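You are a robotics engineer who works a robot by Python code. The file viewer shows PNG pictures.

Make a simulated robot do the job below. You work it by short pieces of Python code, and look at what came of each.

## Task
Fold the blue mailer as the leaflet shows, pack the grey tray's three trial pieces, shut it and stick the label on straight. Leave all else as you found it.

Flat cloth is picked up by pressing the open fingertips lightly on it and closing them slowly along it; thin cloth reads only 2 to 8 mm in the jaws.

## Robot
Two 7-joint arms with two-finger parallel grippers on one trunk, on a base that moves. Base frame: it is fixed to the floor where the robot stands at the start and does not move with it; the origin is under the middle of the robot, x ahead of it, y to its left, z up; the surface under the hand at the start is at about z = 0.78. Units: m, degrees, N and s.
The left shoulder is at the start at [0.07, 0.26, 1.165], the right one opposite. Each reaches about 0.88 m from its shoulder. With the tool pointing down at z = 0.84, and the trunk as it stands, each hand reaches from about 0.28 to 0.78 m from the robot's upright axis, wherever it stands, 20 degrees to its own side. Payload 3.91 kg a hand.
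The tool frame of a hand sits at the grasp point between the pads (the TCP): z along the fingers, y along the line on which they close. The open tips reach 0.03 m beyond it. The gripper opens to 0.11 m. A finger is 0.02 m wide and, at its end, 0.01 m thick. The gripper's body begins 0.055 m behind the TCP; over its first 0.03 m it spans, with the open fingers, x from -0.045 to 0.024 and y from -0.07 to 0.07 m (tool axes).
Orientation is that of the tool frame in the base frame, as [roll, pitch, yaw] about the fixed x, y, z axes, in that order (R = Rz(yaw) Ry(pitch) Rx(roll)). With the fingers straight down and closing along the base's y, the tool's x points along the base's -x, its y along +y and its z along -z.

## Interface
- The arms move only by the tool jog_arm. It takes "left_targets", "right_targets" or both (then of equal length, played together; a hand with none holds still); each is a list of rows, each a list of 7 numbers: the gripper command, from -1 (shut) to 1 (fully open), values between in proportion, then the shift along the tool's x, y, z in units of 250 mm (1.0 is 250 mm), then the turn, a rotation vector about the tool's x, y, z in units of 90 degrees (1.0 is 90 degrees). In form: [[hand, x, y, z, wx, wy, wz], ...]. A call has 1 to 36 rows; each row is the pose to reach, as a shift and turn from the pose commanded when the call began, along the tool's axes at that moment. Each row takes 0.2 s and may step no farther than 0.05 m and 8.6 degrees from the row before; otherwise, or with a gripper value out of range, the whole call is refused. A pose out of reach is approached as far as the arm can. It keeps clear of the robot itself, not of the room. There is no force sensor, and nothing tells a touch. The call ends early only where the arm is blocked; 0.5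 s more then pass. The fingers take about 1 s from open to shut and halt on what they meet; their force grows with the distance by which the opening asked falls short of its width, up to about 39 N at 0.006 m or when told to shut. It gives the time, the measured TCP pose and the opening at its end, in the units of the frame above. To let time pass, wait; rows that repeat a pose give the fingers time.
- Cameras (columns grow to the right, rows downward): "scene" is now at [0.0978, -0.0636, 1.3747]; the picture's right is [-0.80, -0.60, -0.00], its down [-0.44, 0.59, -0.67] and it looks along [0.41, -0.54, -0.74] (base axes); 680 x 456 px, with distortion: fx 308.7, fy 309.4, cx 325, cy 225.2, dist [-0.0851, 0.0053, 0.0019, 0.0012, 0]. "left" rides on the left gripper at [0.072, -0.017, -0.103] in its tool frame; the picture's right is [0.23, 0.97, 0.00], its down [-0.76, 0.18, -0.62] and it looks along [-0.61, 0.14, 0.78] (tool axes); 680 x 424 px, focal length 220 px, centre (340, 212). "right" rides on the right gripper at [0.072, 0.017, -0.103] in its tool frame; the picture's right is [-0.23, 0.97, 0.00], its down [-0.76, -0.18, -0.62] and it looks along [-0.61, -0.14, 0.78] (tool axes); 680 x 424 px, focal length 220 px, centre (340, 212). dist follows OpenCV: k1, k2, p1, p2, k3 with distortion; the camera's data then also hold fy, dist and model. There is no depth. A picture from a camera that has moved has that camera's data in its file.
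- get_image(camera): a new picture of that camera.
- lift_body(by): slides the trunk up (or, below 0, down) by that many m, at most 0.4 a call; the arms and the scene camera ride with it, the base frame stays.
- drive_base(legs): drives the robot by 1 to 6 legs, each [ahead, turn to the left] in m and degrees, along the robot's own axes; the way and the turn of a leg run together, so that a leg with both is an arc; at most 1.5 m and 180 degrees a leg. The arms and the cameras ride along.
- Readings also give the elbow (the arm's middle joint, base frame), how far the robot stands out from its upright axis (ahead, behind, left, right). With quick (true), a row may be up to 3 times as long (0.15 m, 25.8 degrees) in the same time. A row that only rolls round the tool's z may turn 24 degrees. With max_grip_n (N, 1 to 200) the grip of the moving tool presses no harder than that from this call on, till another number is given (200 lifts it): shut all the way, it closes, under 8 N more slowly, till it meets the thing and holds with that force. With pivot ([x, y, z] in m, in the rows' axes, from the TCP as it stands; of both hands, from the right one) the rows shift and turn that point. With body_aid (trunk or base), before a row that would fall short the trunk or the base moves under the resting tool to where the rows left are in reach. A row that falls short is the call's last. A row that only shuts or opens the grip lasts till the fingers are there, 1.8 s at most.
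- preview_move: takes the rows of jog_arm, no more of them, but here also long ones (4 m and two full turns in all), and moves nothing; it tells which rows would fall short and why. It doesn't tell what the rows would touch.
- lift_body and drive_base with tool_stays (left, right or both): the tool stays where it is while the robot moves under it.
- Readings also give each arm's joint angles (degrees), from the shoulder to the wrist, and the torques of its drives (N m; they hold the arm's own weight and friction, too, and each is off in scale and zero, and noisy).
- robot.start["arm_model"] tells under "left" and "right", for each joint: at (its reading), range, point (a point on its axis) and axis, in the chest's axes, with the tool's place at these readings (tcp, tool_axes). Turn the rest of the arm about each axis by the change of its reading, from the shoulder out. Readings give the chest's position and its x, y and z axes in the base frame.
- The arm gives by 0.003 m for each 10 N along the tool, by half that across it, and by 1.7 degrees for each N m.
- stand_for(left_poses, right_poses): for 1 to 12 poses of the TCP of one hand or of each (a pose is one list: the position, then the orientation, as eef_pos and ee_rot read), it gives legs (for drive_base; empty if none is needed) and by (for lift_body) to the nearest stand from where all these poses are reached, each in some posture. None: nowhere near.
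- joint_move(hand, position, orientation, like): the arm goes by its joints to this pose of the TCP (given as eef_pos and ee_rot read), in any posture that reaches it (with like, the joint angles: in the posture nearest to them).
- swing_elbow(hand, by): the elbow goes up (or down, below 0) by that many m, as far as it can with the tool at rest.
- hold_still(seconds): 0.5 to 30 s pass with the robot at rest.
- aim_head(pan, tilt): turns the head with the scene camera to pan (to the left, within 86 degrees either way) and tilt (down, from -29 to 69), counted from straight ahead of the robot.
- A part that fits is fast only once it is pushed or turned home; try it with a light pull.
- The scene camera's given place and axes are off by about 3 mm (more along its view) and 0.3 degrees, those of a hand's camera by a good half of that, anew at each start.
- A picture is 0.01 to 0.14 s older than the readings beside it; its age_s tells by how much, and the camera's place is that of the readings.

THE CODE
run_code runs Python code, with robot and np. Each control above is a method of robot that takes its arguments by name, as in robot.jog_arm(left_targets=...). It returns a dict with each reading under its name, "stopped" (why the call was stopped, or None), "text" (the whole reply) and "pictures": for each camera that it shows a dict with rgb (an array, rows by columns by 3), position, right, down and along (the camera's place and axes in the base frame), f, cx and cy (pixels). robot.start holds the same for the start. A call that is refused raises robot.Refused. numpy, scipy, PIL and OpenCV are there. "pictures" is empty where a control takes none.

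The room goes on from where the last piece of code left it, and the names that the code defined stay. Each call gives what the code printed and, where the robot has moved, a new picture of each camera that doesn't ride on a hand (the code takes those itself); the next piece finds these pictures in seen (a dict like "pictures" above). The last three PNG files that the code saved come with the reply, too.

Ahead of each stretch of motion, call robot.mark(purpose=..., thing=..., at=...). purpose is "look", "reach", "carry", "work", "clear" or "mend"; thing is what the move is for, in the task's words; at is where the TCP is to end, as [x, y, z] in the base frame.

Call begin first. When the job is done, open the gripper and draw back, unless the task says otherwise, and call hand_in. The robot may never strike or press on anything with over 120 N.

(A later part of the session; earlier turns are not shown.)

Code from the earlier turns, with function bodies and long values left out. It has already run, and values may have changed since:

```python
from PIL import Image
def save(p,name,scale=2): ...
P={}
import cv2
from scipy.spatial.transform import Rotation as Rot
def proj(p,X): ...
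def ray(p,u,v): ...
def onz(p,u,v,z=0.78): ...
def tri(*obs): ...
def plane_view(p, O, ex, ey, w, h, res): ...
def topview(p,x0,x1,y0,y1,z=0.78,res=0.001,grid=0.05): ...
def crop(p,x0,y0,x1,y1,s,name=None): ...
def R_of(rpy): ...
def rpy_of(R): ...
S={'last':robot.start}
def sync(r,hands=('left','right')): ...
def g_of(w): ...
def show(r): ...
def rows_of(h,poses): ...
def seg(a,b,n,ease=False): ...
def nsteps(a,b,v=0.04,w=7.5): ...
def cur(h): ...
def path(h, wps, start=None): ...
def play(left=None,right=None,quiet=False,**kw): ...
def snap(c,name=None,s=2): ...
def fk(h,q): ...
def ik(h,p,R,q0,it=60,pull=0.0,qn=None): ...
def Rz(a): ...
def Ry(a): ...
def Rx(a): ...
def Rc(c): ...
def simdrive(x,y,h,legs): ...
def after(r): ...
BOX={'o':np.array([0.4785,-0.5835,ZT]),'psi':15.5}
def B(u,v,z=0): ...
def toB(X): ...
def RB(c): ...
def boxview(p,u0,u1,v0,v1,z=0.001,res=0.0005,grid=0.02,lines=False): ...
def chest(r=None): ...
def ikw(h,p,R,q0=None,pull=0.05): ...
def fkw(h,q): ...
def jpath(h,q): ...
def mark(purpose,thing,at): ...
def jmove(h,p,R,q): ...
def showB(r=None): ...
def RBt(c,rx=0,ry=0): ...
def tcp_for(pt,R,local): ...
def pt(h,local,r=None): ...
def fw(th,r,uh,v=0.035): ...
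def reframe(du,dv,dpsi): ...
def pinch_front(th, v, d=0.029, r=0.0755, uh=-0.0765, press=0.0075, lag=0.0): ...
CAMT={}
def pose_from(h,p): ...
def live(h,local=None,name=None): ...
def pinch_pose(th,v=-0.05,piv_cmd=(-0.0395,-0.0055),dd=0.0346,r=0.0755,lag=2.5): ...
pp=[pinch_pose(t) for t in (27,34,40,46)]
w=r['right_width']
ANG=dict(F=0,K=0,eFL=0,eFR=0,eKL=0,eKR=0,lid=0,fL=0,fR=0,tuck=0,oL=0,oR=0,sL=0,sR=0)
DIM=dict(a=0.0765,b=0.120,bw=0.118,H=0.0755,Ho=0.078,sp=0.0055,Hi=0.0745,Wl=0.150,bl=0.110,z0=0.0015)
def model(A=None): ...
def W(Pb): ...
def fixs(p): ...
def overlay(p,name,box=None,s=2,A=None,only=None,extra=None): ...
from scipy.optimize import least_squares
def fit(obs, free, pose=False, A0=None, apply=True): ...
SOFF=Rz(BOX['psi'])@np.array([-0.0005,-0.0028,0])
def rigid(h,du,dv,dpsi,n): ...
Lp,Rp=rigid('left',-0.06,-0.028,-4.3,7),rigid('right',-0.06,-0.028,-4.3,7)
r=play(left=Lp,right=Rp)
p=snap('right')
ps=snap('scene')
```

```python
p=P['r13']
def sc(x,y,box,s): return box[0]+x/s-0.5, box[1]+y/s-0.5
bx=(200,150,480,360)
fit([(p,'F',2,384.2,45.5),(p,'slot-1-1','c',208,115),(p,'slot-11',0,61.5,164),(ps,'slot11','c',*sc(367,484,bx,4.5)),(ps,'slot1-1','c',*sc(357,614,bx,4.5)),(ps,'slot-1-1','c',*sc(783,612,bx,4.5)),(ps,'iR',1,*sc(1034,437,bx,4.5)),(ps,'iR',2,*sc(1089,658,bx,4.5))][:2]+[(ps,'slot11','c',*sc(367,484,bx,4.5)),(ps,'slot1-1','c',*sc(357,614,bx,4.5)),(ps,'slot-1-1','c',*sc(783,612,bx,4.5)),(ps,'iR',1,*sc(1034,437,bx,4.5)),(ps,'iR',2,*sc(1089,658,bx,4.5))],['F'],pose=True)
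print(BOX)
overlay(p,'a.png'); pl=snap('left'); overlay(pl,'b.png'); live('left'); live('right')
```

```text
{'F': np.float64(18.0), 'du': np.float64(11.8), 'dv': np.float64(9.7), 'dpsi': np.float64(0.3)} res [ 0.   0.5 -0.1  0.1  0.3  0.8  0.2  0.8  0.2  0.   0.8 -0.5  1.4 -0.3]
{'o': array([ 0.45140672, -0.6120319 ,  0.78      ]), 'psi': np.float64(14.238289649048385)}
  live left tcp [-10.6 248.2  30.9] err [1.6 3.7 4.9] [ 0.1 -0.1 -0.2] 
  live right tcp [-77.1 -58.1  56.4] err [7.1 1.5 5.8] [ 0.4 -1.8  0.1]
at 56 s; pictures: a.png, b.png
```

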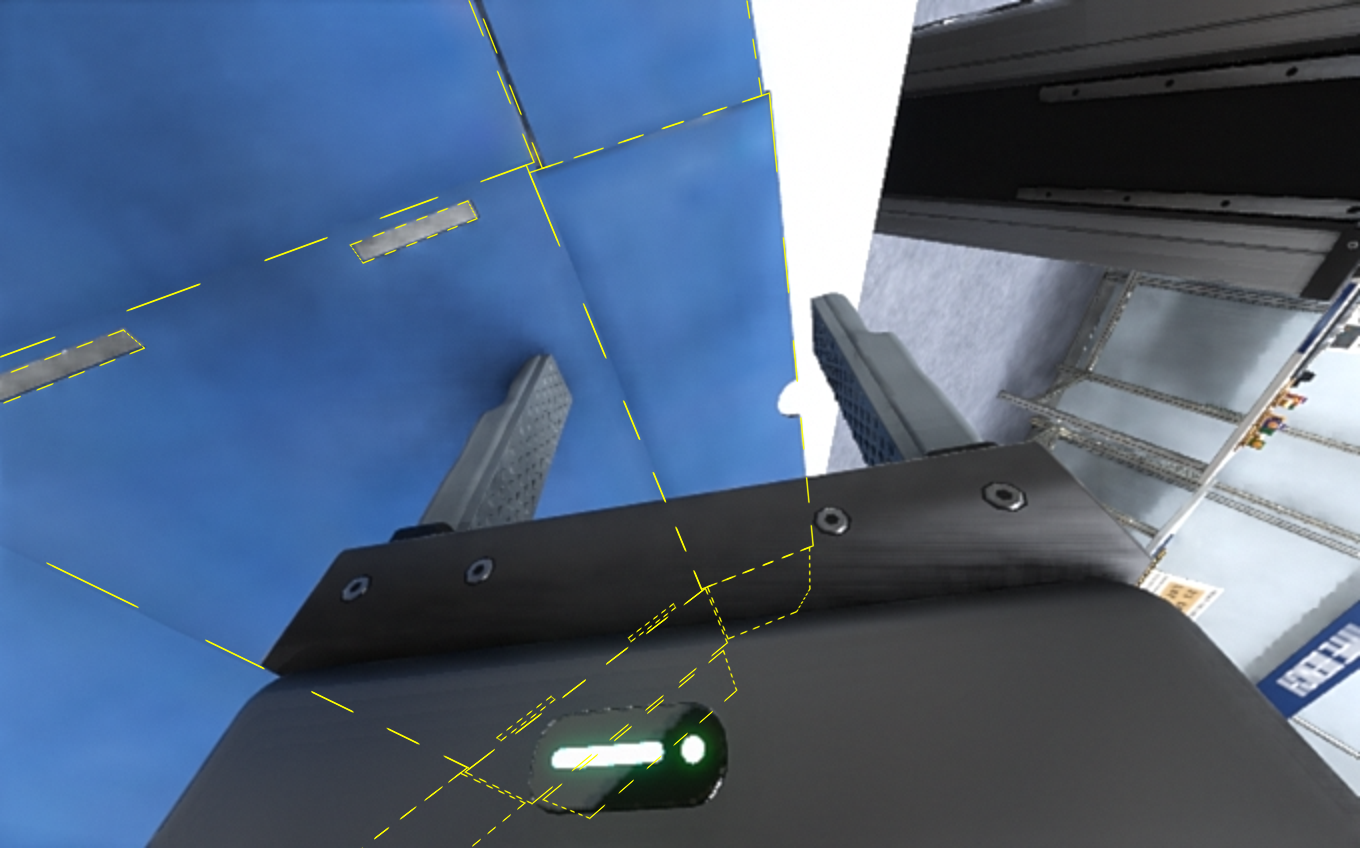

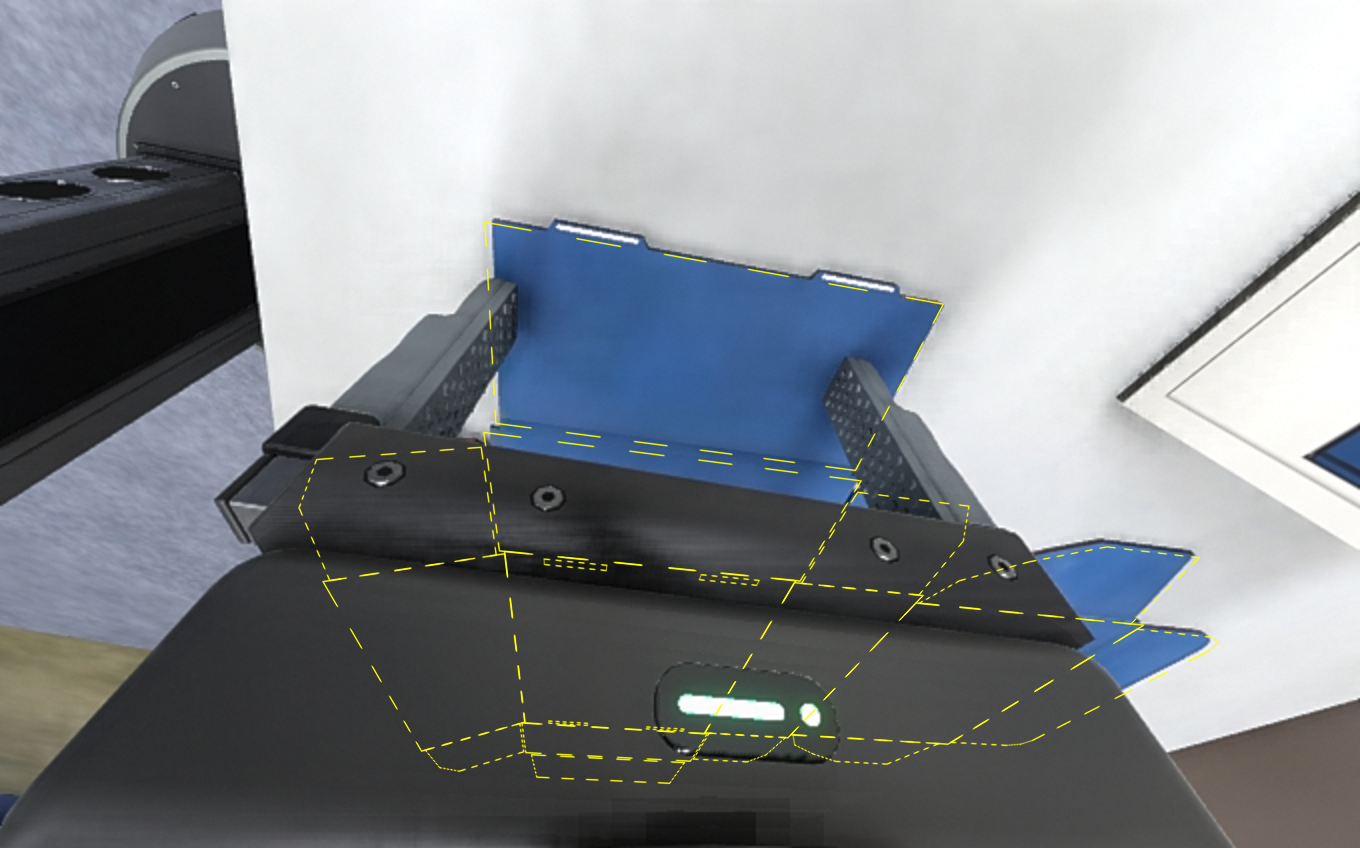

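```python
CAMT['left']=(np.array([0.072,-0.017,-0.1028]),CAMT['left'][1])
wF=0.085; gF=g_of(wF)
def fpose(th,rad,phi,lz,v=0.03,du=0):
    R=RBt(-90,ry=-phi); t=np.radians(th)
    return (tcp_for(B(-0.0765-rad*np.cos(t)+du,v,0.001+rad*np.sin(t)),R,[0,wF/2,lz]),R,gF)
a=fpose(17,0.0755,22,0.017,du=-0.012)
mid=(tcp_for(B(-0.150,-0.01,0.052),RBt(-90,ry=8),[0,wF/2,0.03]),RBt(-90,ry=8),gF)
mid2=(tcp_for(B(-0.163,0.025,0.028),RBt(-90,ry=-14),[0,wF/2,0.03]),RBt(-90,ry=-14),gF)
pp=path('right',[mid,mid2,(*a,0.015)])
arc=[fpose(17,0.0755,22,0.017,du=-0.004)]+[fpose(th,0.0735,phi,0.017) for th,phi in ((18,22),(24,22),(32,21),(41,18),(51,14),(61,10),(71,6),(81,2))]+[fpose(th,0.060,0,0.03) for th in (90,100,110,120,120)]
back=[fpose(th,0.060,0,0.03) for th in (105,90,75)]
for q_ in (a,arc[-1]): print(np.round(ikw('right',q_[0],q_[1])[0]))
print(robot.preview_move(right_targets=rows_of('right',pp+arc+back))['text'],len(pp+arc+back))
mark("work","front wall of the blue mailer",arc[-1][0])
r=play(right=pp+arc); p=snap('right'); P['r14']=p; overlay(p,'a.png',A={'F':120})
ps=snap('scene'); overlay(ps,'b.png',(200,150,480,360),4.5,A={'F':120})
```

```text
[  83.  -16. -121.  108.  -77.  -34.  126.]
[  87.   -7. -114.   75.  -67.    3.   83.]
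every row is in reach 26
t 60.6 stopped None
  left [0.3826, -0.3786, 0.8135] [179.9, 0.0, 101.9] w 0.1099 err mm [ 3.2 -0.6  7.5] deg [ 0.  -0.1  0.7]
     q [79.6, 30.7, -110.1, 94.9, -65.2, -10.9, 61.9] tq [17.36, 0.61, 2.1, 1.27, -0.39, 0.52, -0.18] elb [0.2517, -0.2149, 1.1779]
  right [0.4389, -0.5852, 0.8627] [179.7, 0.1, -75.8] w 0.0857 err mm [-1.3 -1.3 -0.3] deg [ 0.   0.3 -0. ]
     q [87.6, -7.4, -114.6, 75.8, -65.6, 3.9, 83.6] tq [27.09, 0.55, 5.71, -2.73, 0.11, -1.52, -0.07] elb [0.4258, -0.8013, 1.2239]
  base [-0.0446, -0.7252, 13.4] chest [-0.0441, -0.7248, 1.2515] out [0.566, 0.284, 0.505, 0.324]
at 61 s; pictures: scene, a.png, b.png
```

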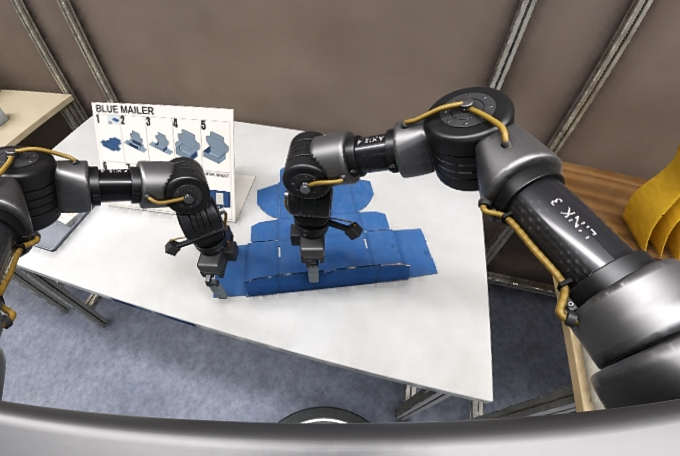

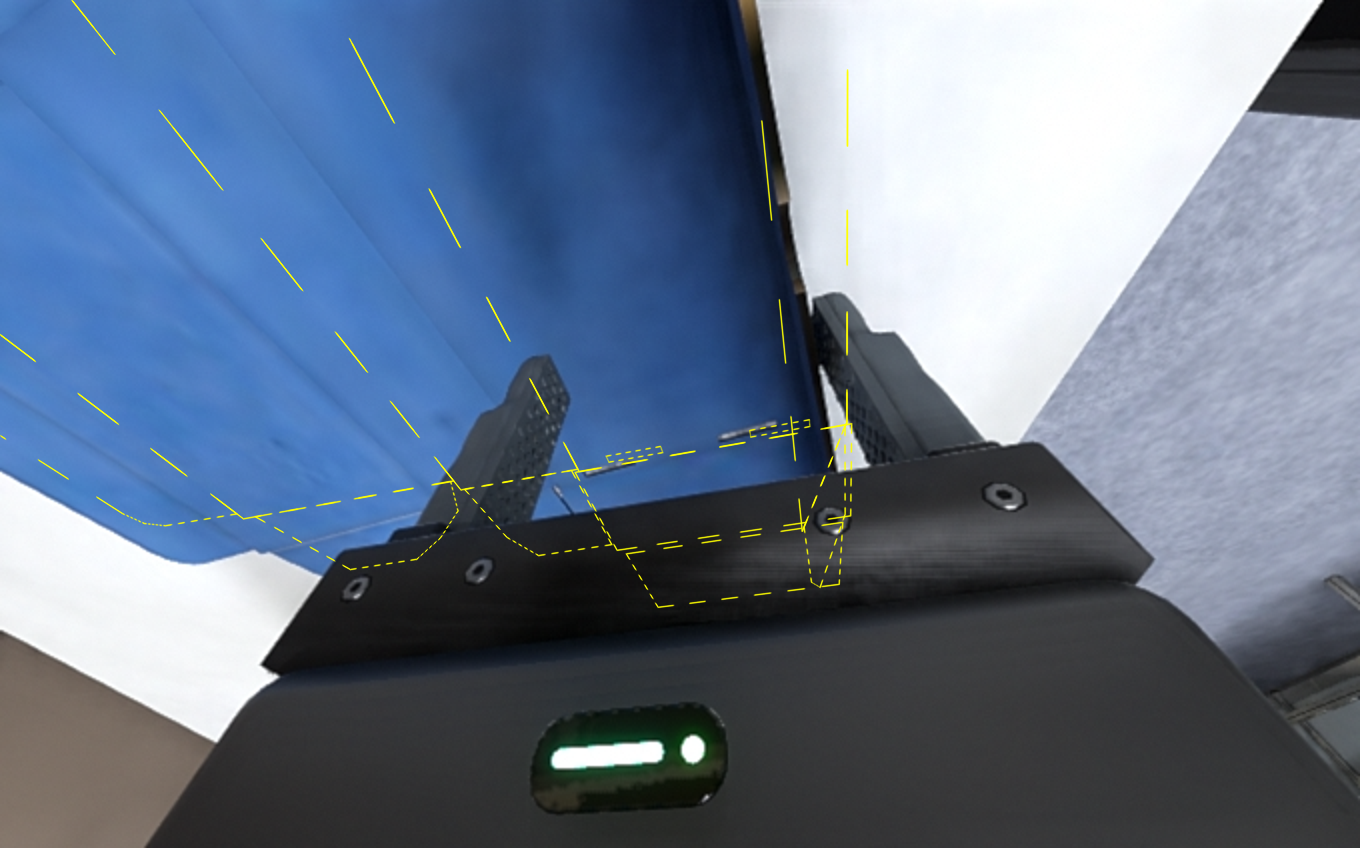

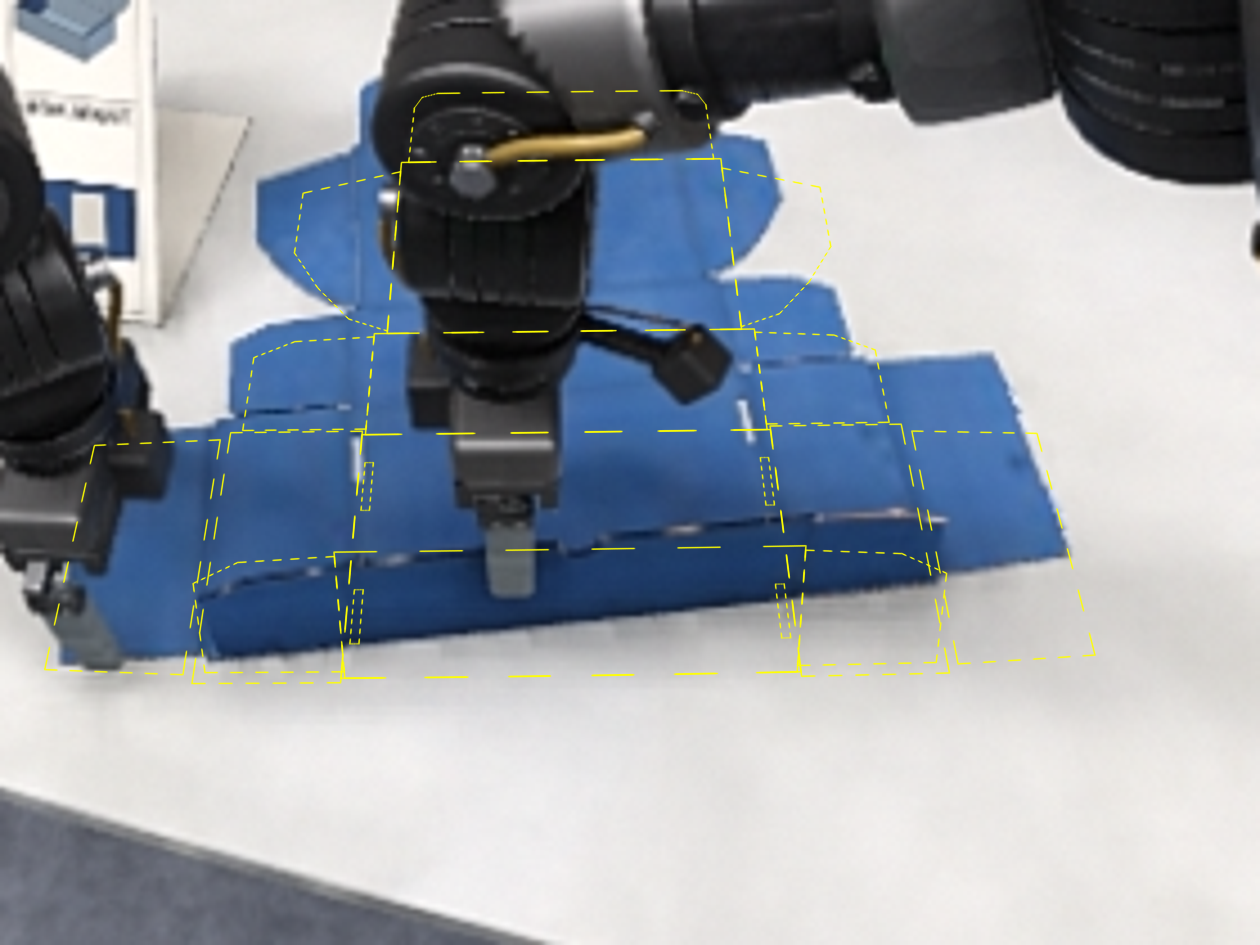

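```python
p=P['r14']; bx=(200,150,480,360)
L0=np.array(S['last']['left_eef_pos'])
fit([(p,'slot1-1','c',374,215.5),(p,'slot11','c',305,234.5),(ps,'slot11','c',*sc(357,459,bx,4.5)),(ps,'slot-11','c',*sc(746,421,bx,4.5)),(ps,'iR',1,*sc(993,353,bx,4.5)),(ps,'iR',2,*sc(1068,553,bx,4.5)),(ps,'F',1,*sc(338,567,bx,4.5)),(ps,'F',2,*sc(812,514,bx,4.5))],['F'],pose=True,A0={'F':95})
print(BOX); live('left'); live('right',[0,wF/2,0.03])
overlay(p,'a.png'); overlay(snap('left'),'b.png')
```

```text
{'F': np.float64(95.3), 'du': np.float64(29.6), 'dv': np.float64(4.2), 'dpsi': np.float64(6.5)} res [-0.5  0.3  0.2 -0.4 -0.4  0.7 -0.5 -0.1  0.  -0.1  0.9  0.1 -0.   0.1
 -0.1 -0. ]
{'o': array([ 0.47909178, -0.60066367,  0.78      ]), 'psi': np.float64(20.701993646390594)}
  live left tcp [-11.6 242.9  33.9] err [ 2.9 -0.6  7.9] [-0.2 -0.   0.7] 
  live right tcp [-32.4  27.6  84.8] err [-1.9 -1.8  1.9] [0.  0.2 0. ] ('pt', array([-74.7,  32.4,  55. ]))
at 61 s; pictures: a.png, b.png
```

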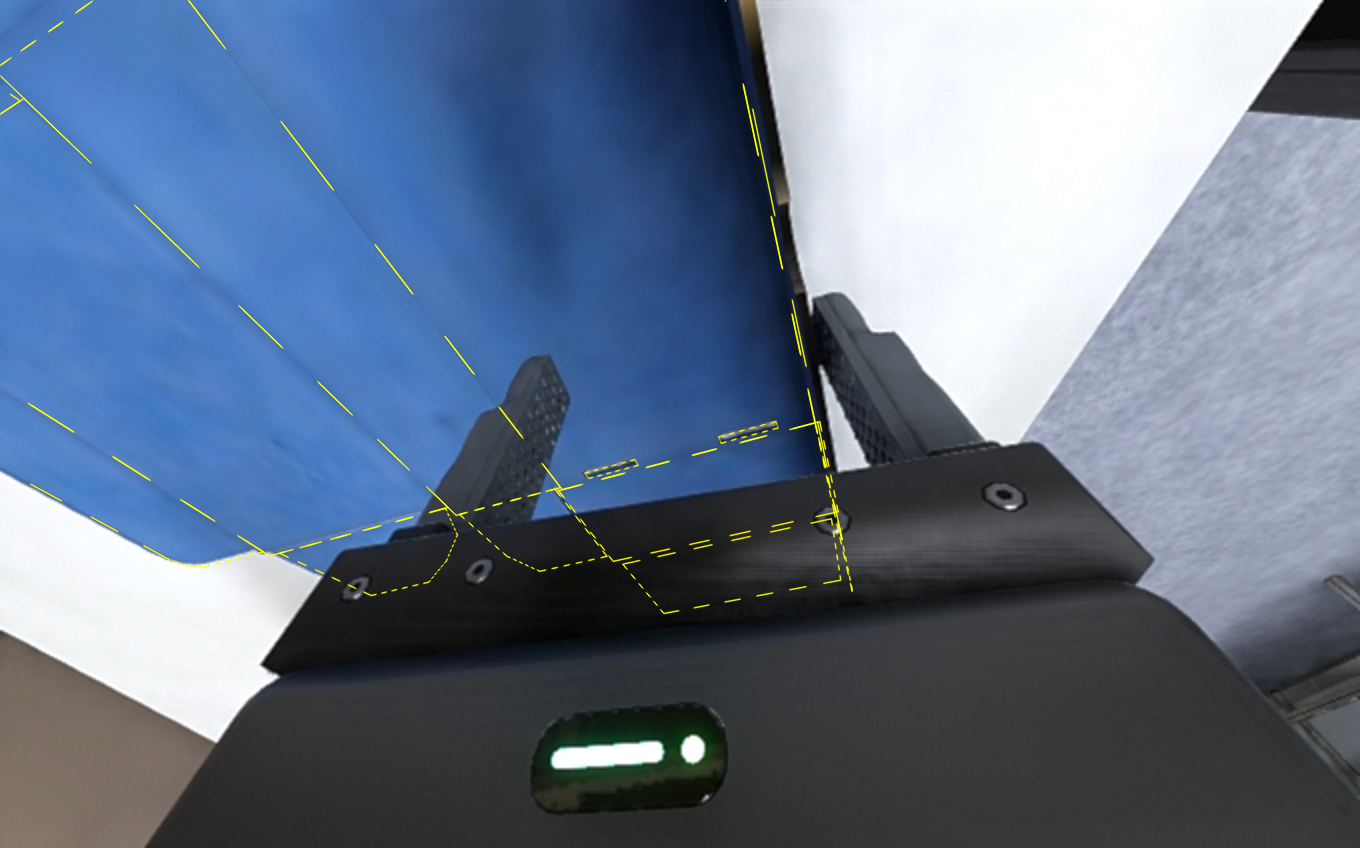

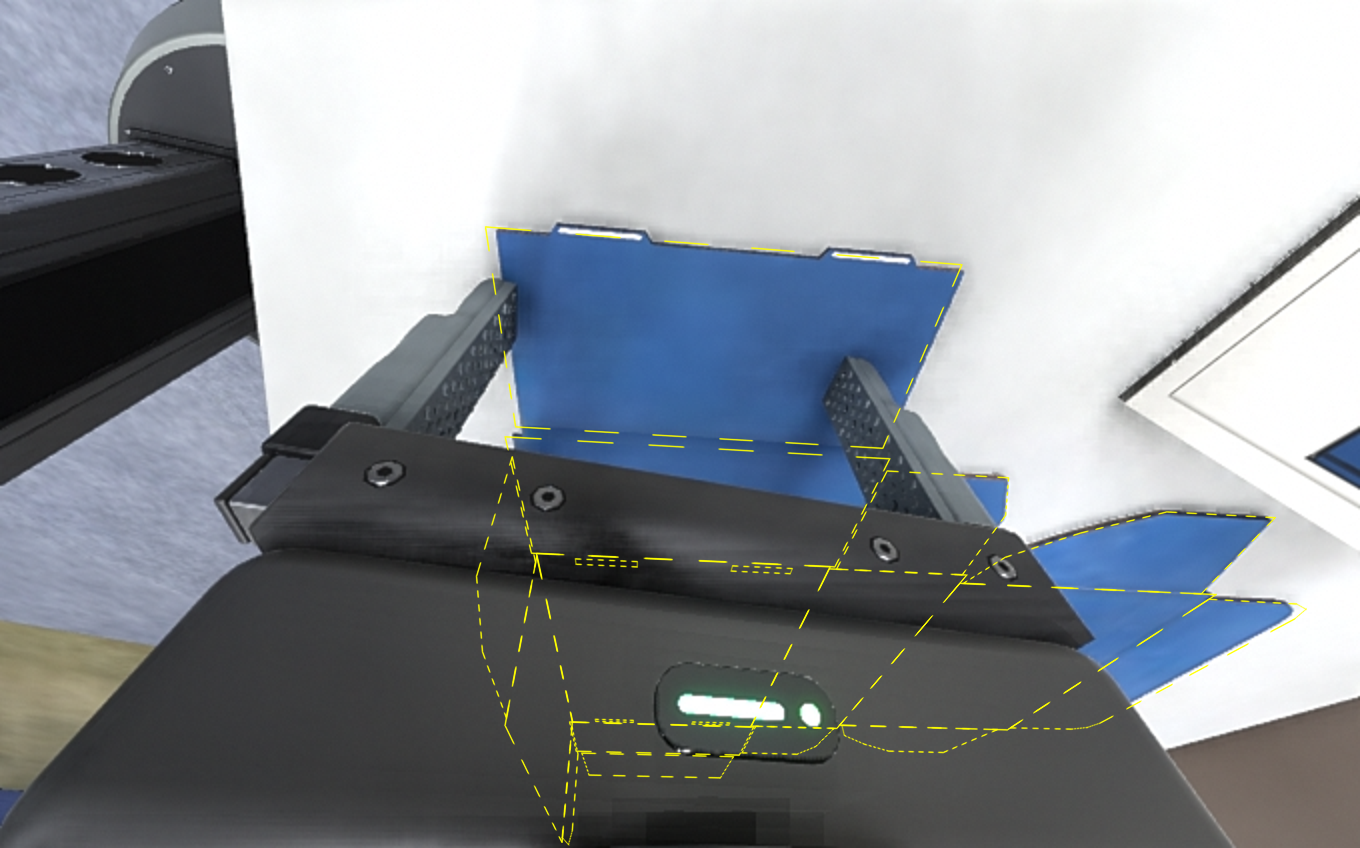

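```python
R0=RBt(-90)
mark("reach","front wall of the blue mailer",B(-0.088,-0.05,0.07))
pp=path('right',[(B(-0.060,0.025,0.086),R0,g_of(0.08),0.015),(B(-0.082,0.0,0.084),R0,g_of(0.07),0.02),(B(-0.088,-0.05,0.072),R0,g_of(0.062),0.03)])
r=play(right=pp); p=snap('right'); P['r15']=p; overlay(p,'a.png',A={'F':70})
ps=snap('scene'); overlay(ps,'b.png',(200,150,480,360),4.5,A={'F':70})
```

```text
t 62.4 stopped None
  left [0.3825, -0.38, 0.8129] [179.9, 0.2, 101.9] w 0.1097 err mm [ 3.1 -2.   6.9] deg [-0.2 -0.1  0.7]
     q [80.1, 30.8, -109.9, 95.5, -65.6, -10.7, 62.4] tq [16.85, 2.03, 1.89, 0.22, -0.53, -0.11, -0.22] elb [0.2476, -0.2133, 1.1766]
  right [0.4141, -0.6808, 0.8491] [-179.8, -0.1, -69.3] w 0.0627 err mm [-0.3 -2.3 -2.9] deg [-0.  -0.2 -0. ]
     q [88.4, 5.8, -116.6, 98.6, -63.8, -5.6, 84.7] tq [24.96, 0.43, 7.82, 0.25, 0.23, -0.78, -0.05] elb [0.4567, -0.8838, 1.2222]
  base [-0.0446, -0.7253, 13.4] chest [-0.0444, -0.7241, 1.2471] out [0.565, 0.284, 0.506, 0.338]
at 62 s; pictures: scene, a.png, b.png
```

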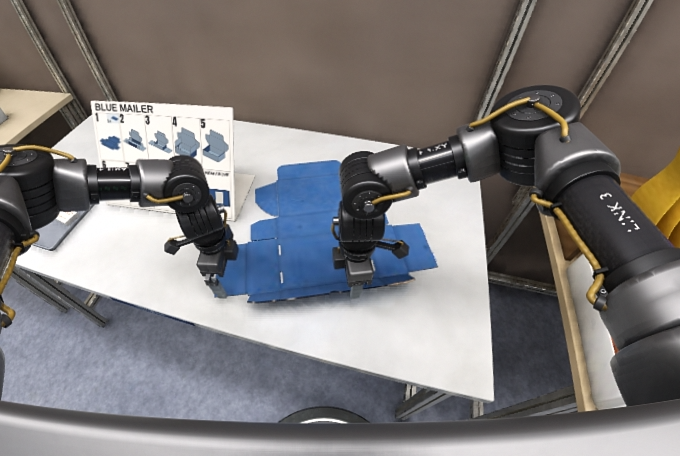

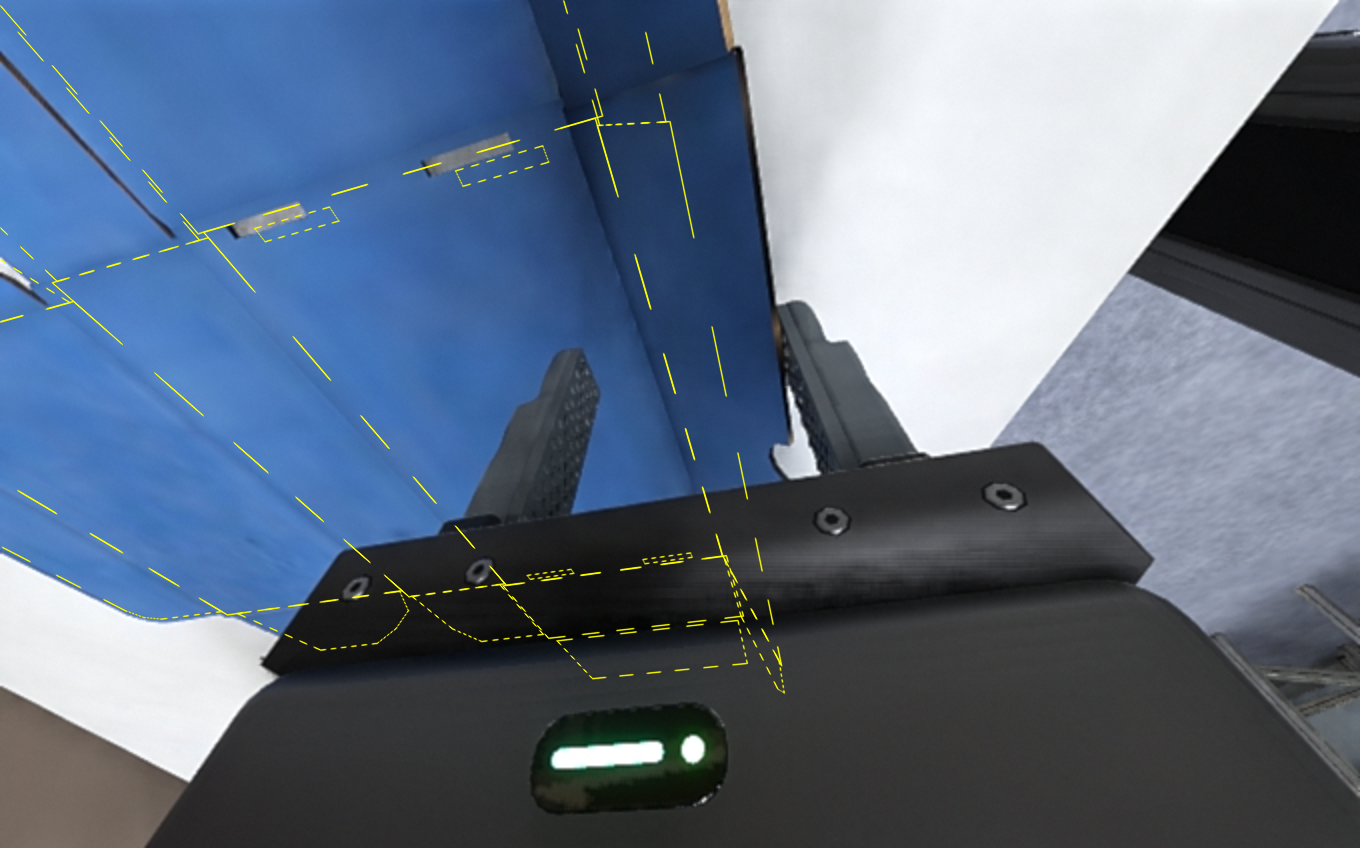

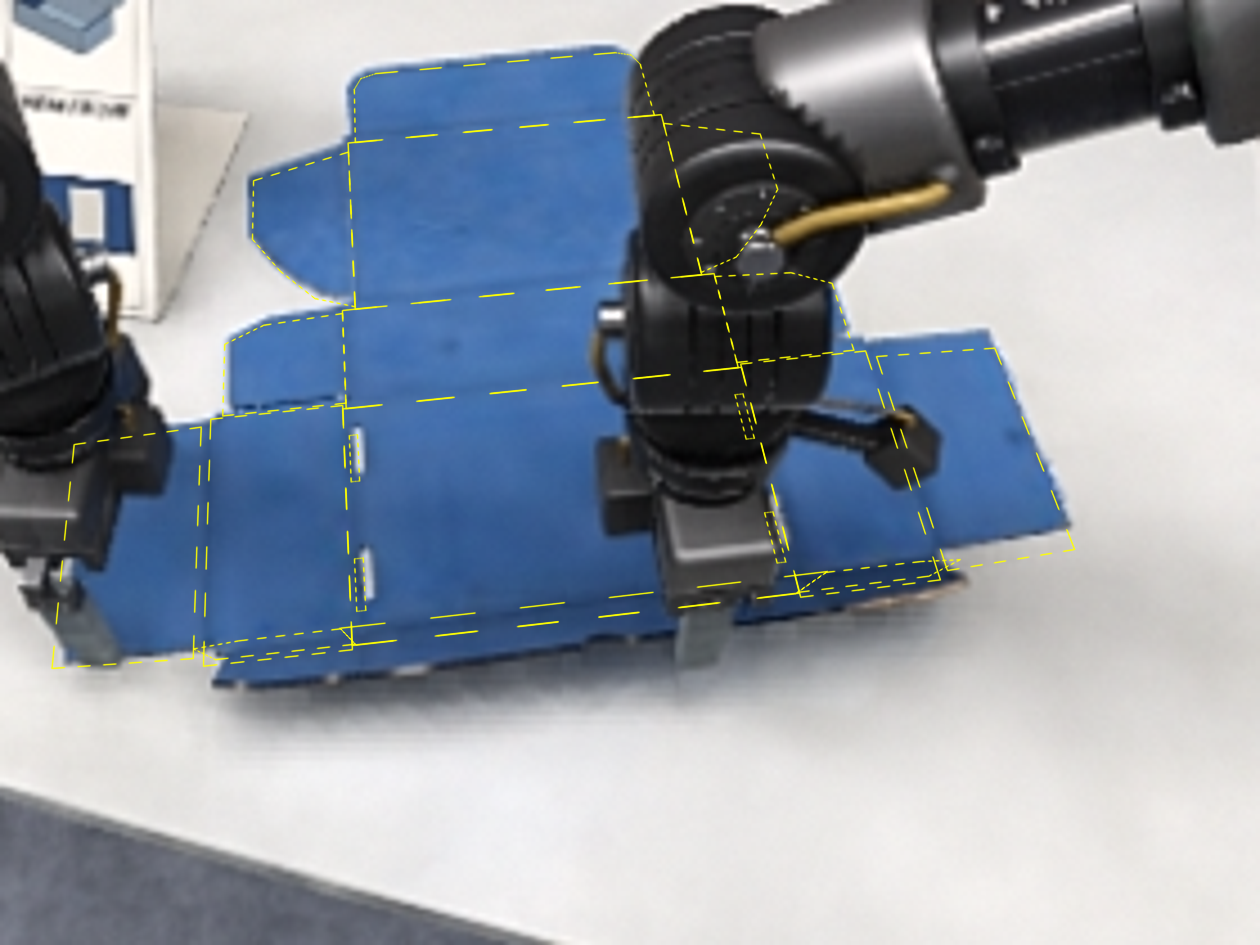

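```python
p=P['r15']
fit([(p,'slot-1-1','c',235,77.5),(p,'slot-11','c',134.5,110),(p,'F',2,367.5,25),(ps,'slot11','c',*sc(359,451,bx,4.5)),(ps,'slot1-1','c',*sc(368,573,bx,4.5)),(ps,'iR',1,*sc(989,330,bx,4.5)),(ps,'iR',2,*sc(1071,525,bx,4.5))],['F'],pose=True,A0={'F':50})
print(BOX); live('left'); live('right',[0,0.031,0.03])
overlay(p,'a.png'); overlay(snap('left'),'b.png')
```

```text
{'F': np.float64(48.6), 'du': np.float64(6.0), 'dv': np.float64(-4.2), 'dpsi': np.float64(1.5)} res [-0.4  0.1 -0.3  0.4  0.1  0.2  0.2  0.4  0.3  1.1  0.6  0.3  1.2  0.6]
{'o': array([ 0.48620049, -0.60243918,  0.78      ]), 'psi': np.float64(22.154492512091668)}
  live left tcp [-10.9 245.9  33.5] err [ 3.4 -2.3  7.5] [-0.4 -0.1  0.6] 
  live right tcp [-95.9 -45.5  70.9] err [-0.8 -2.  -1.1] [-0.4 -0.1  0.1] ('pt', array([-126.9,  -44.9,   40.8]))
at 62 s; pictures: a.png, b.png
```

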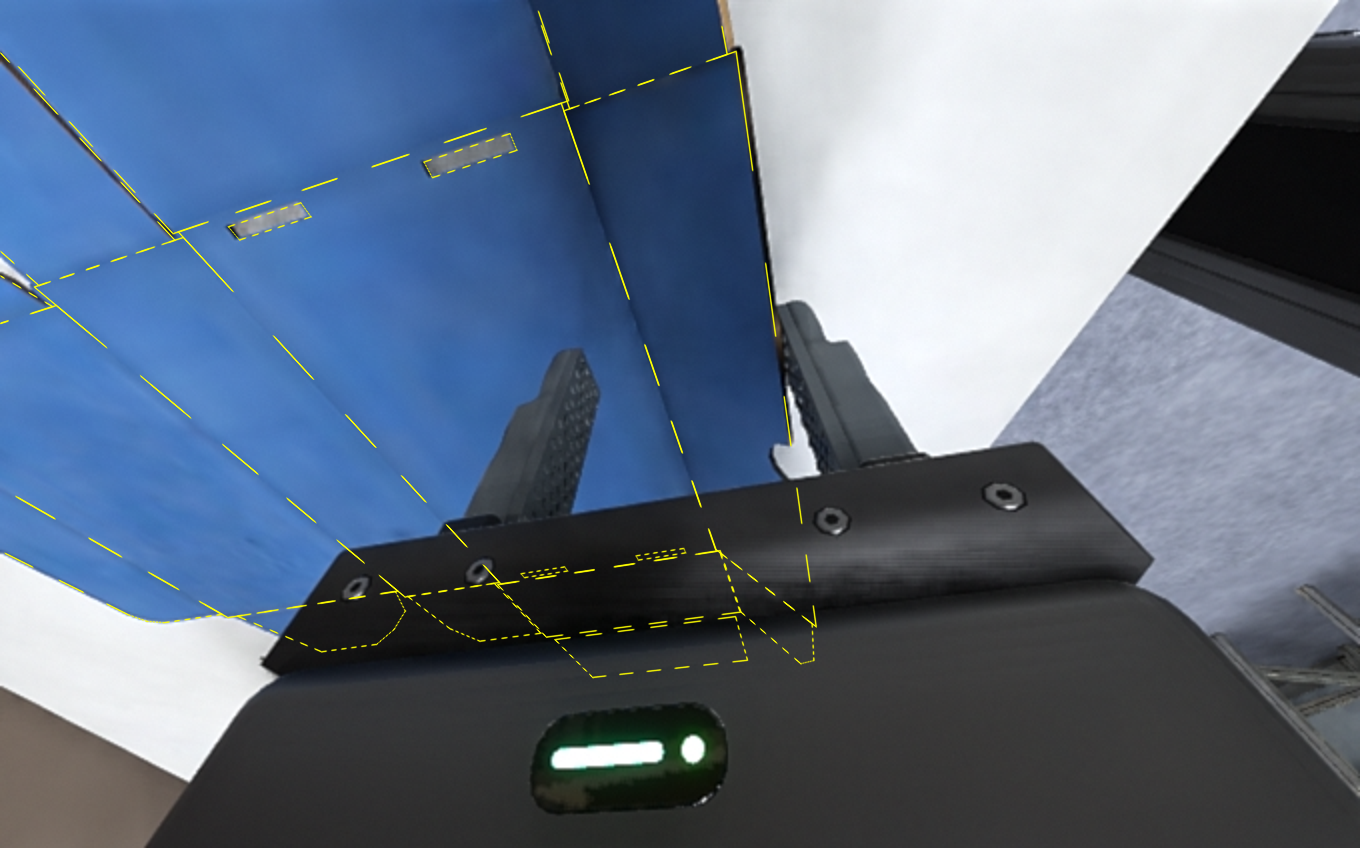

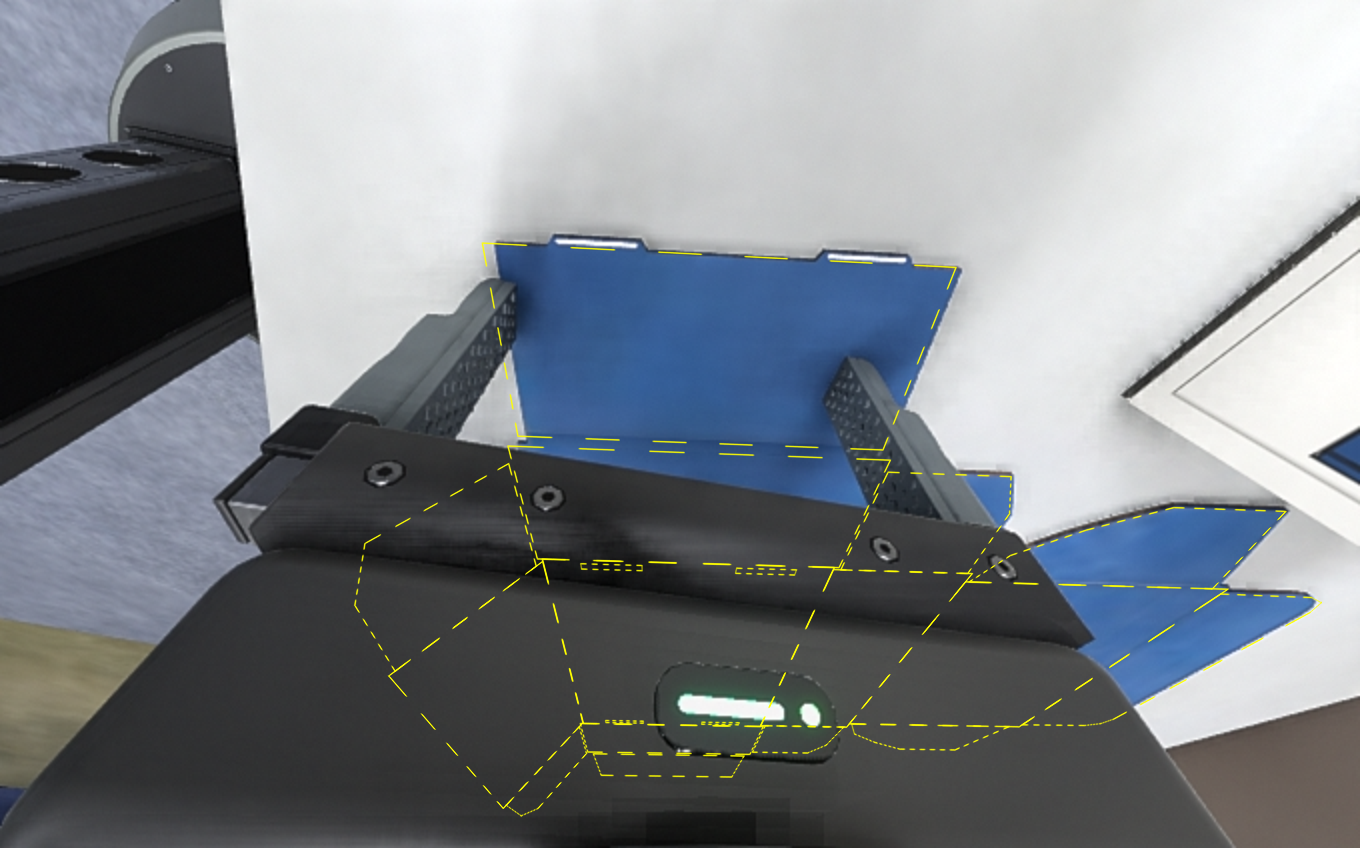

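```python
def about(p,R,c,ang): return c+Rz(ang)@(p-c),Rz(ang)@R
Lc=B(-0.011,0.246,0)
def fpinch(th,dpsi=0,g=-1,v=-0.045,rad=0.070):
    t=np.radians(th); p,R=B(-0.0765-rad*np.cos(t)-0.001*np.sin(t),v,0.002+rad*np.sin(t)-0.001*np.cos(t)),RBt(-90,ry=th-90)
    p,R=about(p,R,Lc,dpsi); return (p,R,g)
a=fpinch(70,-3.5)
pp=seg(cur('right'),(a[0],a[1],g_of(0.02)),4)+[a,a,a]
pp+=seg(a,fpinch(90,-8.7),5)
arc=[fpinch(t,-8.7) for t in (97,104,111,118,125,132,140)]
print(np.round(ikw('right',*arc[-1][:2])[0]))
print(robot.preview_move(right_targets=rows_of('right',pp+arc))['text'])
mark("work","front wall of the blue mailer",arc[-1][0])
r=play(right=pp,max_grip_n=200)
BOX['o'],_=about(BOX['o'],np.eye(3),Lc,-8.7); BOX['psi']-=8.7
p=snap('right'); overlay(p,'a.png',A={'F':90}); ps=snap('scene'); overlay(ps,'b.png',(200,150,480,360),4.5,A={'F':90})
```

```text
[  86.  -10. -147.   56.  -37.   74.   84.]
right hand would fall short: row 19 (row 19: joint 3 at its end (1 is at the shoulder); short by 0.011 m and 10.0 degrees; the last pose is in reach with the trunk moved by 0.05 m; with body_aid the robot looks for a place from which the rows are in reach)
t 65.8 stopped None
  left [0.38, -0.3801, 0.813] [-180.0, 0.0, 100.3] w 0.1098 err mm [ 0.6 -2.1  7. ] deg [-0.   0.  -0.9]
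     q [80.0, 30.8, -110.3, 95.7, -65.4, -10.9, 60.8] tq [18.63, 1.68, 4.27, -0.82, 0.67, -0.97, 0.56] elb [0.2484, -0.2113, 1.178]
  right [0.3896, -0.6762, 0.8601] [-177.8, -0.2, -75.7] w 0.0027 err mm [3.3 1.  8.1] deg [ 0.3 -2.2  0.8]
     q [88.3, 4.6, -115.3, 104.1, -66.1, -9.7, 97.4] tq [12.2, -1.21, 3.42, 3.97, 0.69, 2.68, 0.78] elb [0.4552, -0.8766, 1.2266]
  base [-0.0446, -0.7253, 13.4] chest [-0.0446, -0.724, 1.2476] out [0.564, 0.284, 0.506, 0.335]
at 66 s; pictures: scene, a.png, b.png
```

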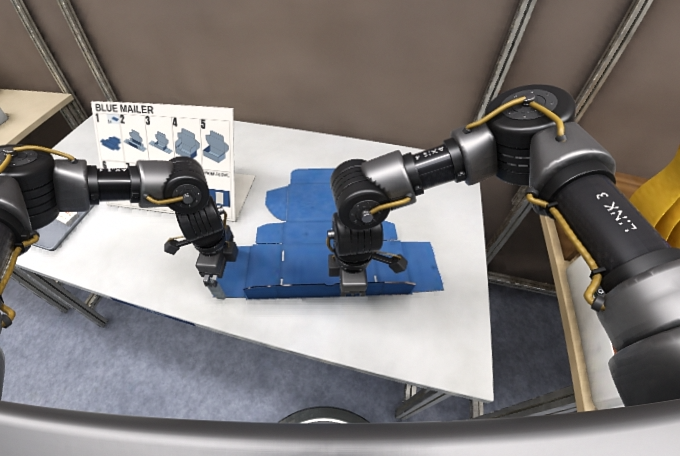

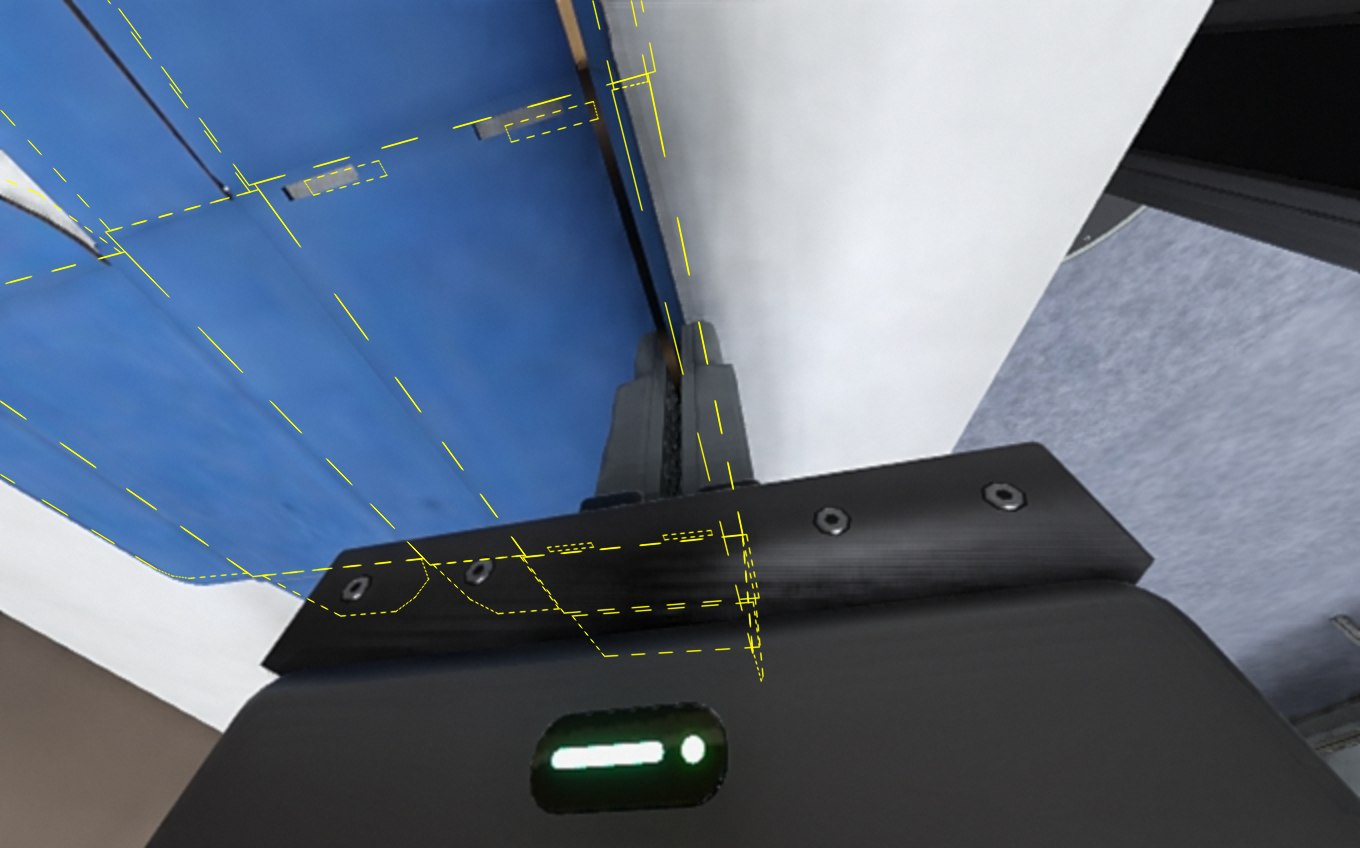

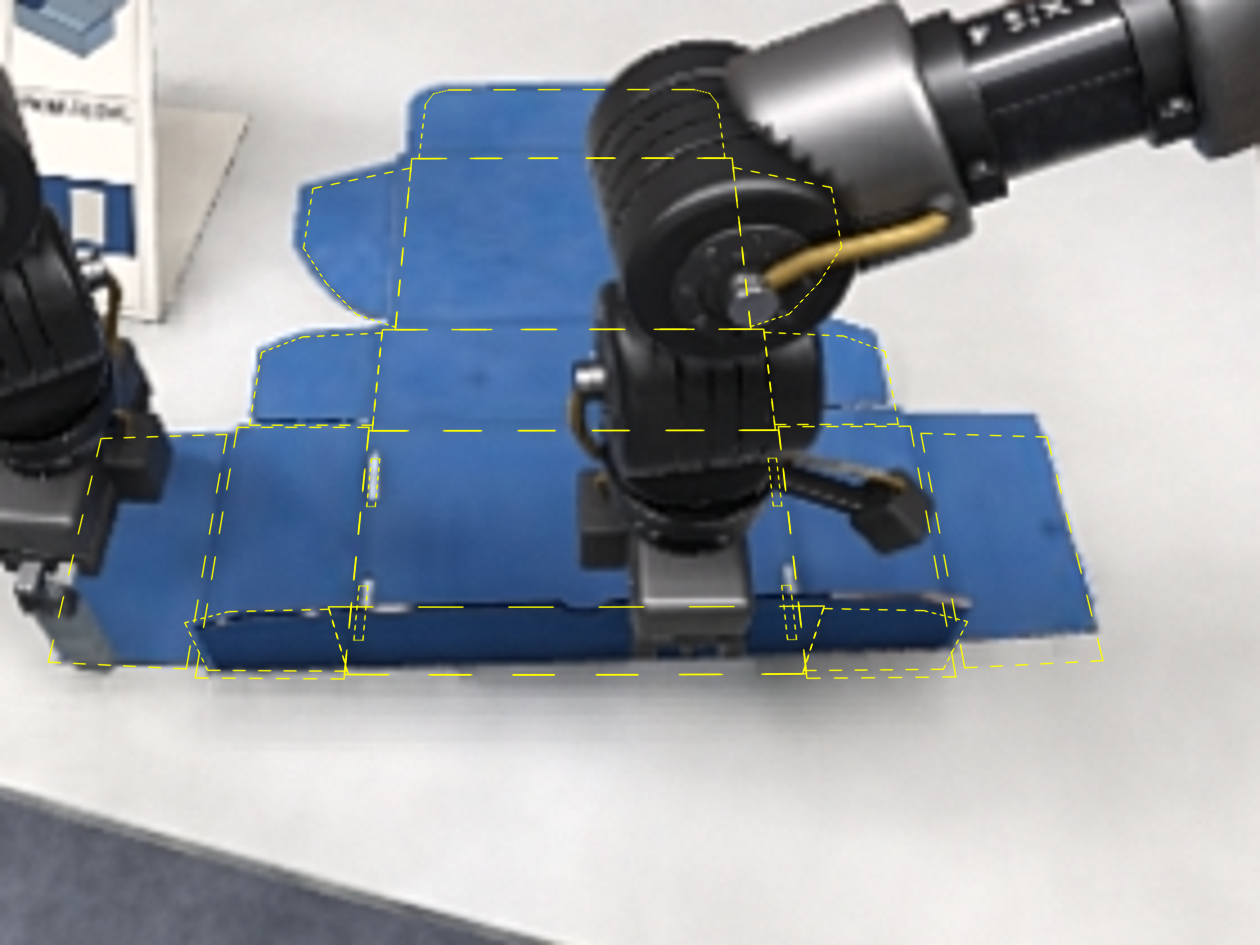

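```python
fit([(p,'slot-11',0,178,86) ][:0]+[(p,'slot-11','c',161.5,90.5),(p,'F',2,289.5,33),(ps,'slot11','c',*sc(374,477,bx,4.5)),(ps,'iR',1,*sc(1035,415,bx,4.5)),(ps,'iR',2,*sc(1098,631,bx,4.5))],['F'],pose=True,A0={'F':85})
print(BOX); live('left'); x,R=live('right')
overlay(snap('left'),'b.png')
def rot_about(pose,c,axis,ang):
    Q=Rot.from_rotvec(np.asarray(axis)*np.radians(ang)).as_matrix(); return (c+Q@(pose[0]-c),Q@pose[1],pose[2])
Vax=Rz(BOX['psi'])[:,1]; Uax=Rz(BOX['psi'])[:,0]
hinge=B(-0.0765,0,0.0015)
base=(x,RBt(-90,ry=-2),-1)
def farc(d):
    q=rot_about(base,hinge,Vax,d); return (q[0]-[0,0,0.002],q[1],-1)
arc=[farc(d) for d in (0,7,14,21,28,35,41,46)]
print(robot.preview_move(right_targets=rows_of('right',arc))['text'])
```

```text
{'F': np.float64(86.3), 'du': np.float64(5.5), 'dv': np.float64(-1.7), 'dpsi': np.float64(2.0)} res [-0.4  0.8  0.   0.   0.   0.7  1.1  0.2  1.3  0.7]
{'o': array([ 0.45695205, -0.61580861,  0.78      ]), 'psi': np.float64(15.475796224060627)}
  live left tcp [ -9.5 249.3  33.5] err [ 1.7 -0.6  7.5] [-0.1 -0.  -1.2] 
  live right tcp [-80.8 -40.5  79.8] err [ 3.7 -0.1  7.8] [-0.4 -2.1  1. ] 
right hand would fall short: row 8 (row 8: joint 3 at its end (1 is at the shoulder); short by 0.008 m and 6.0 degrees; the last pose is in reach with the trunk moved by 0.05 m; with body_aid the robot looks for a place from which the rows are in reach)
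at 66 s; pictures: scene, b.png
```

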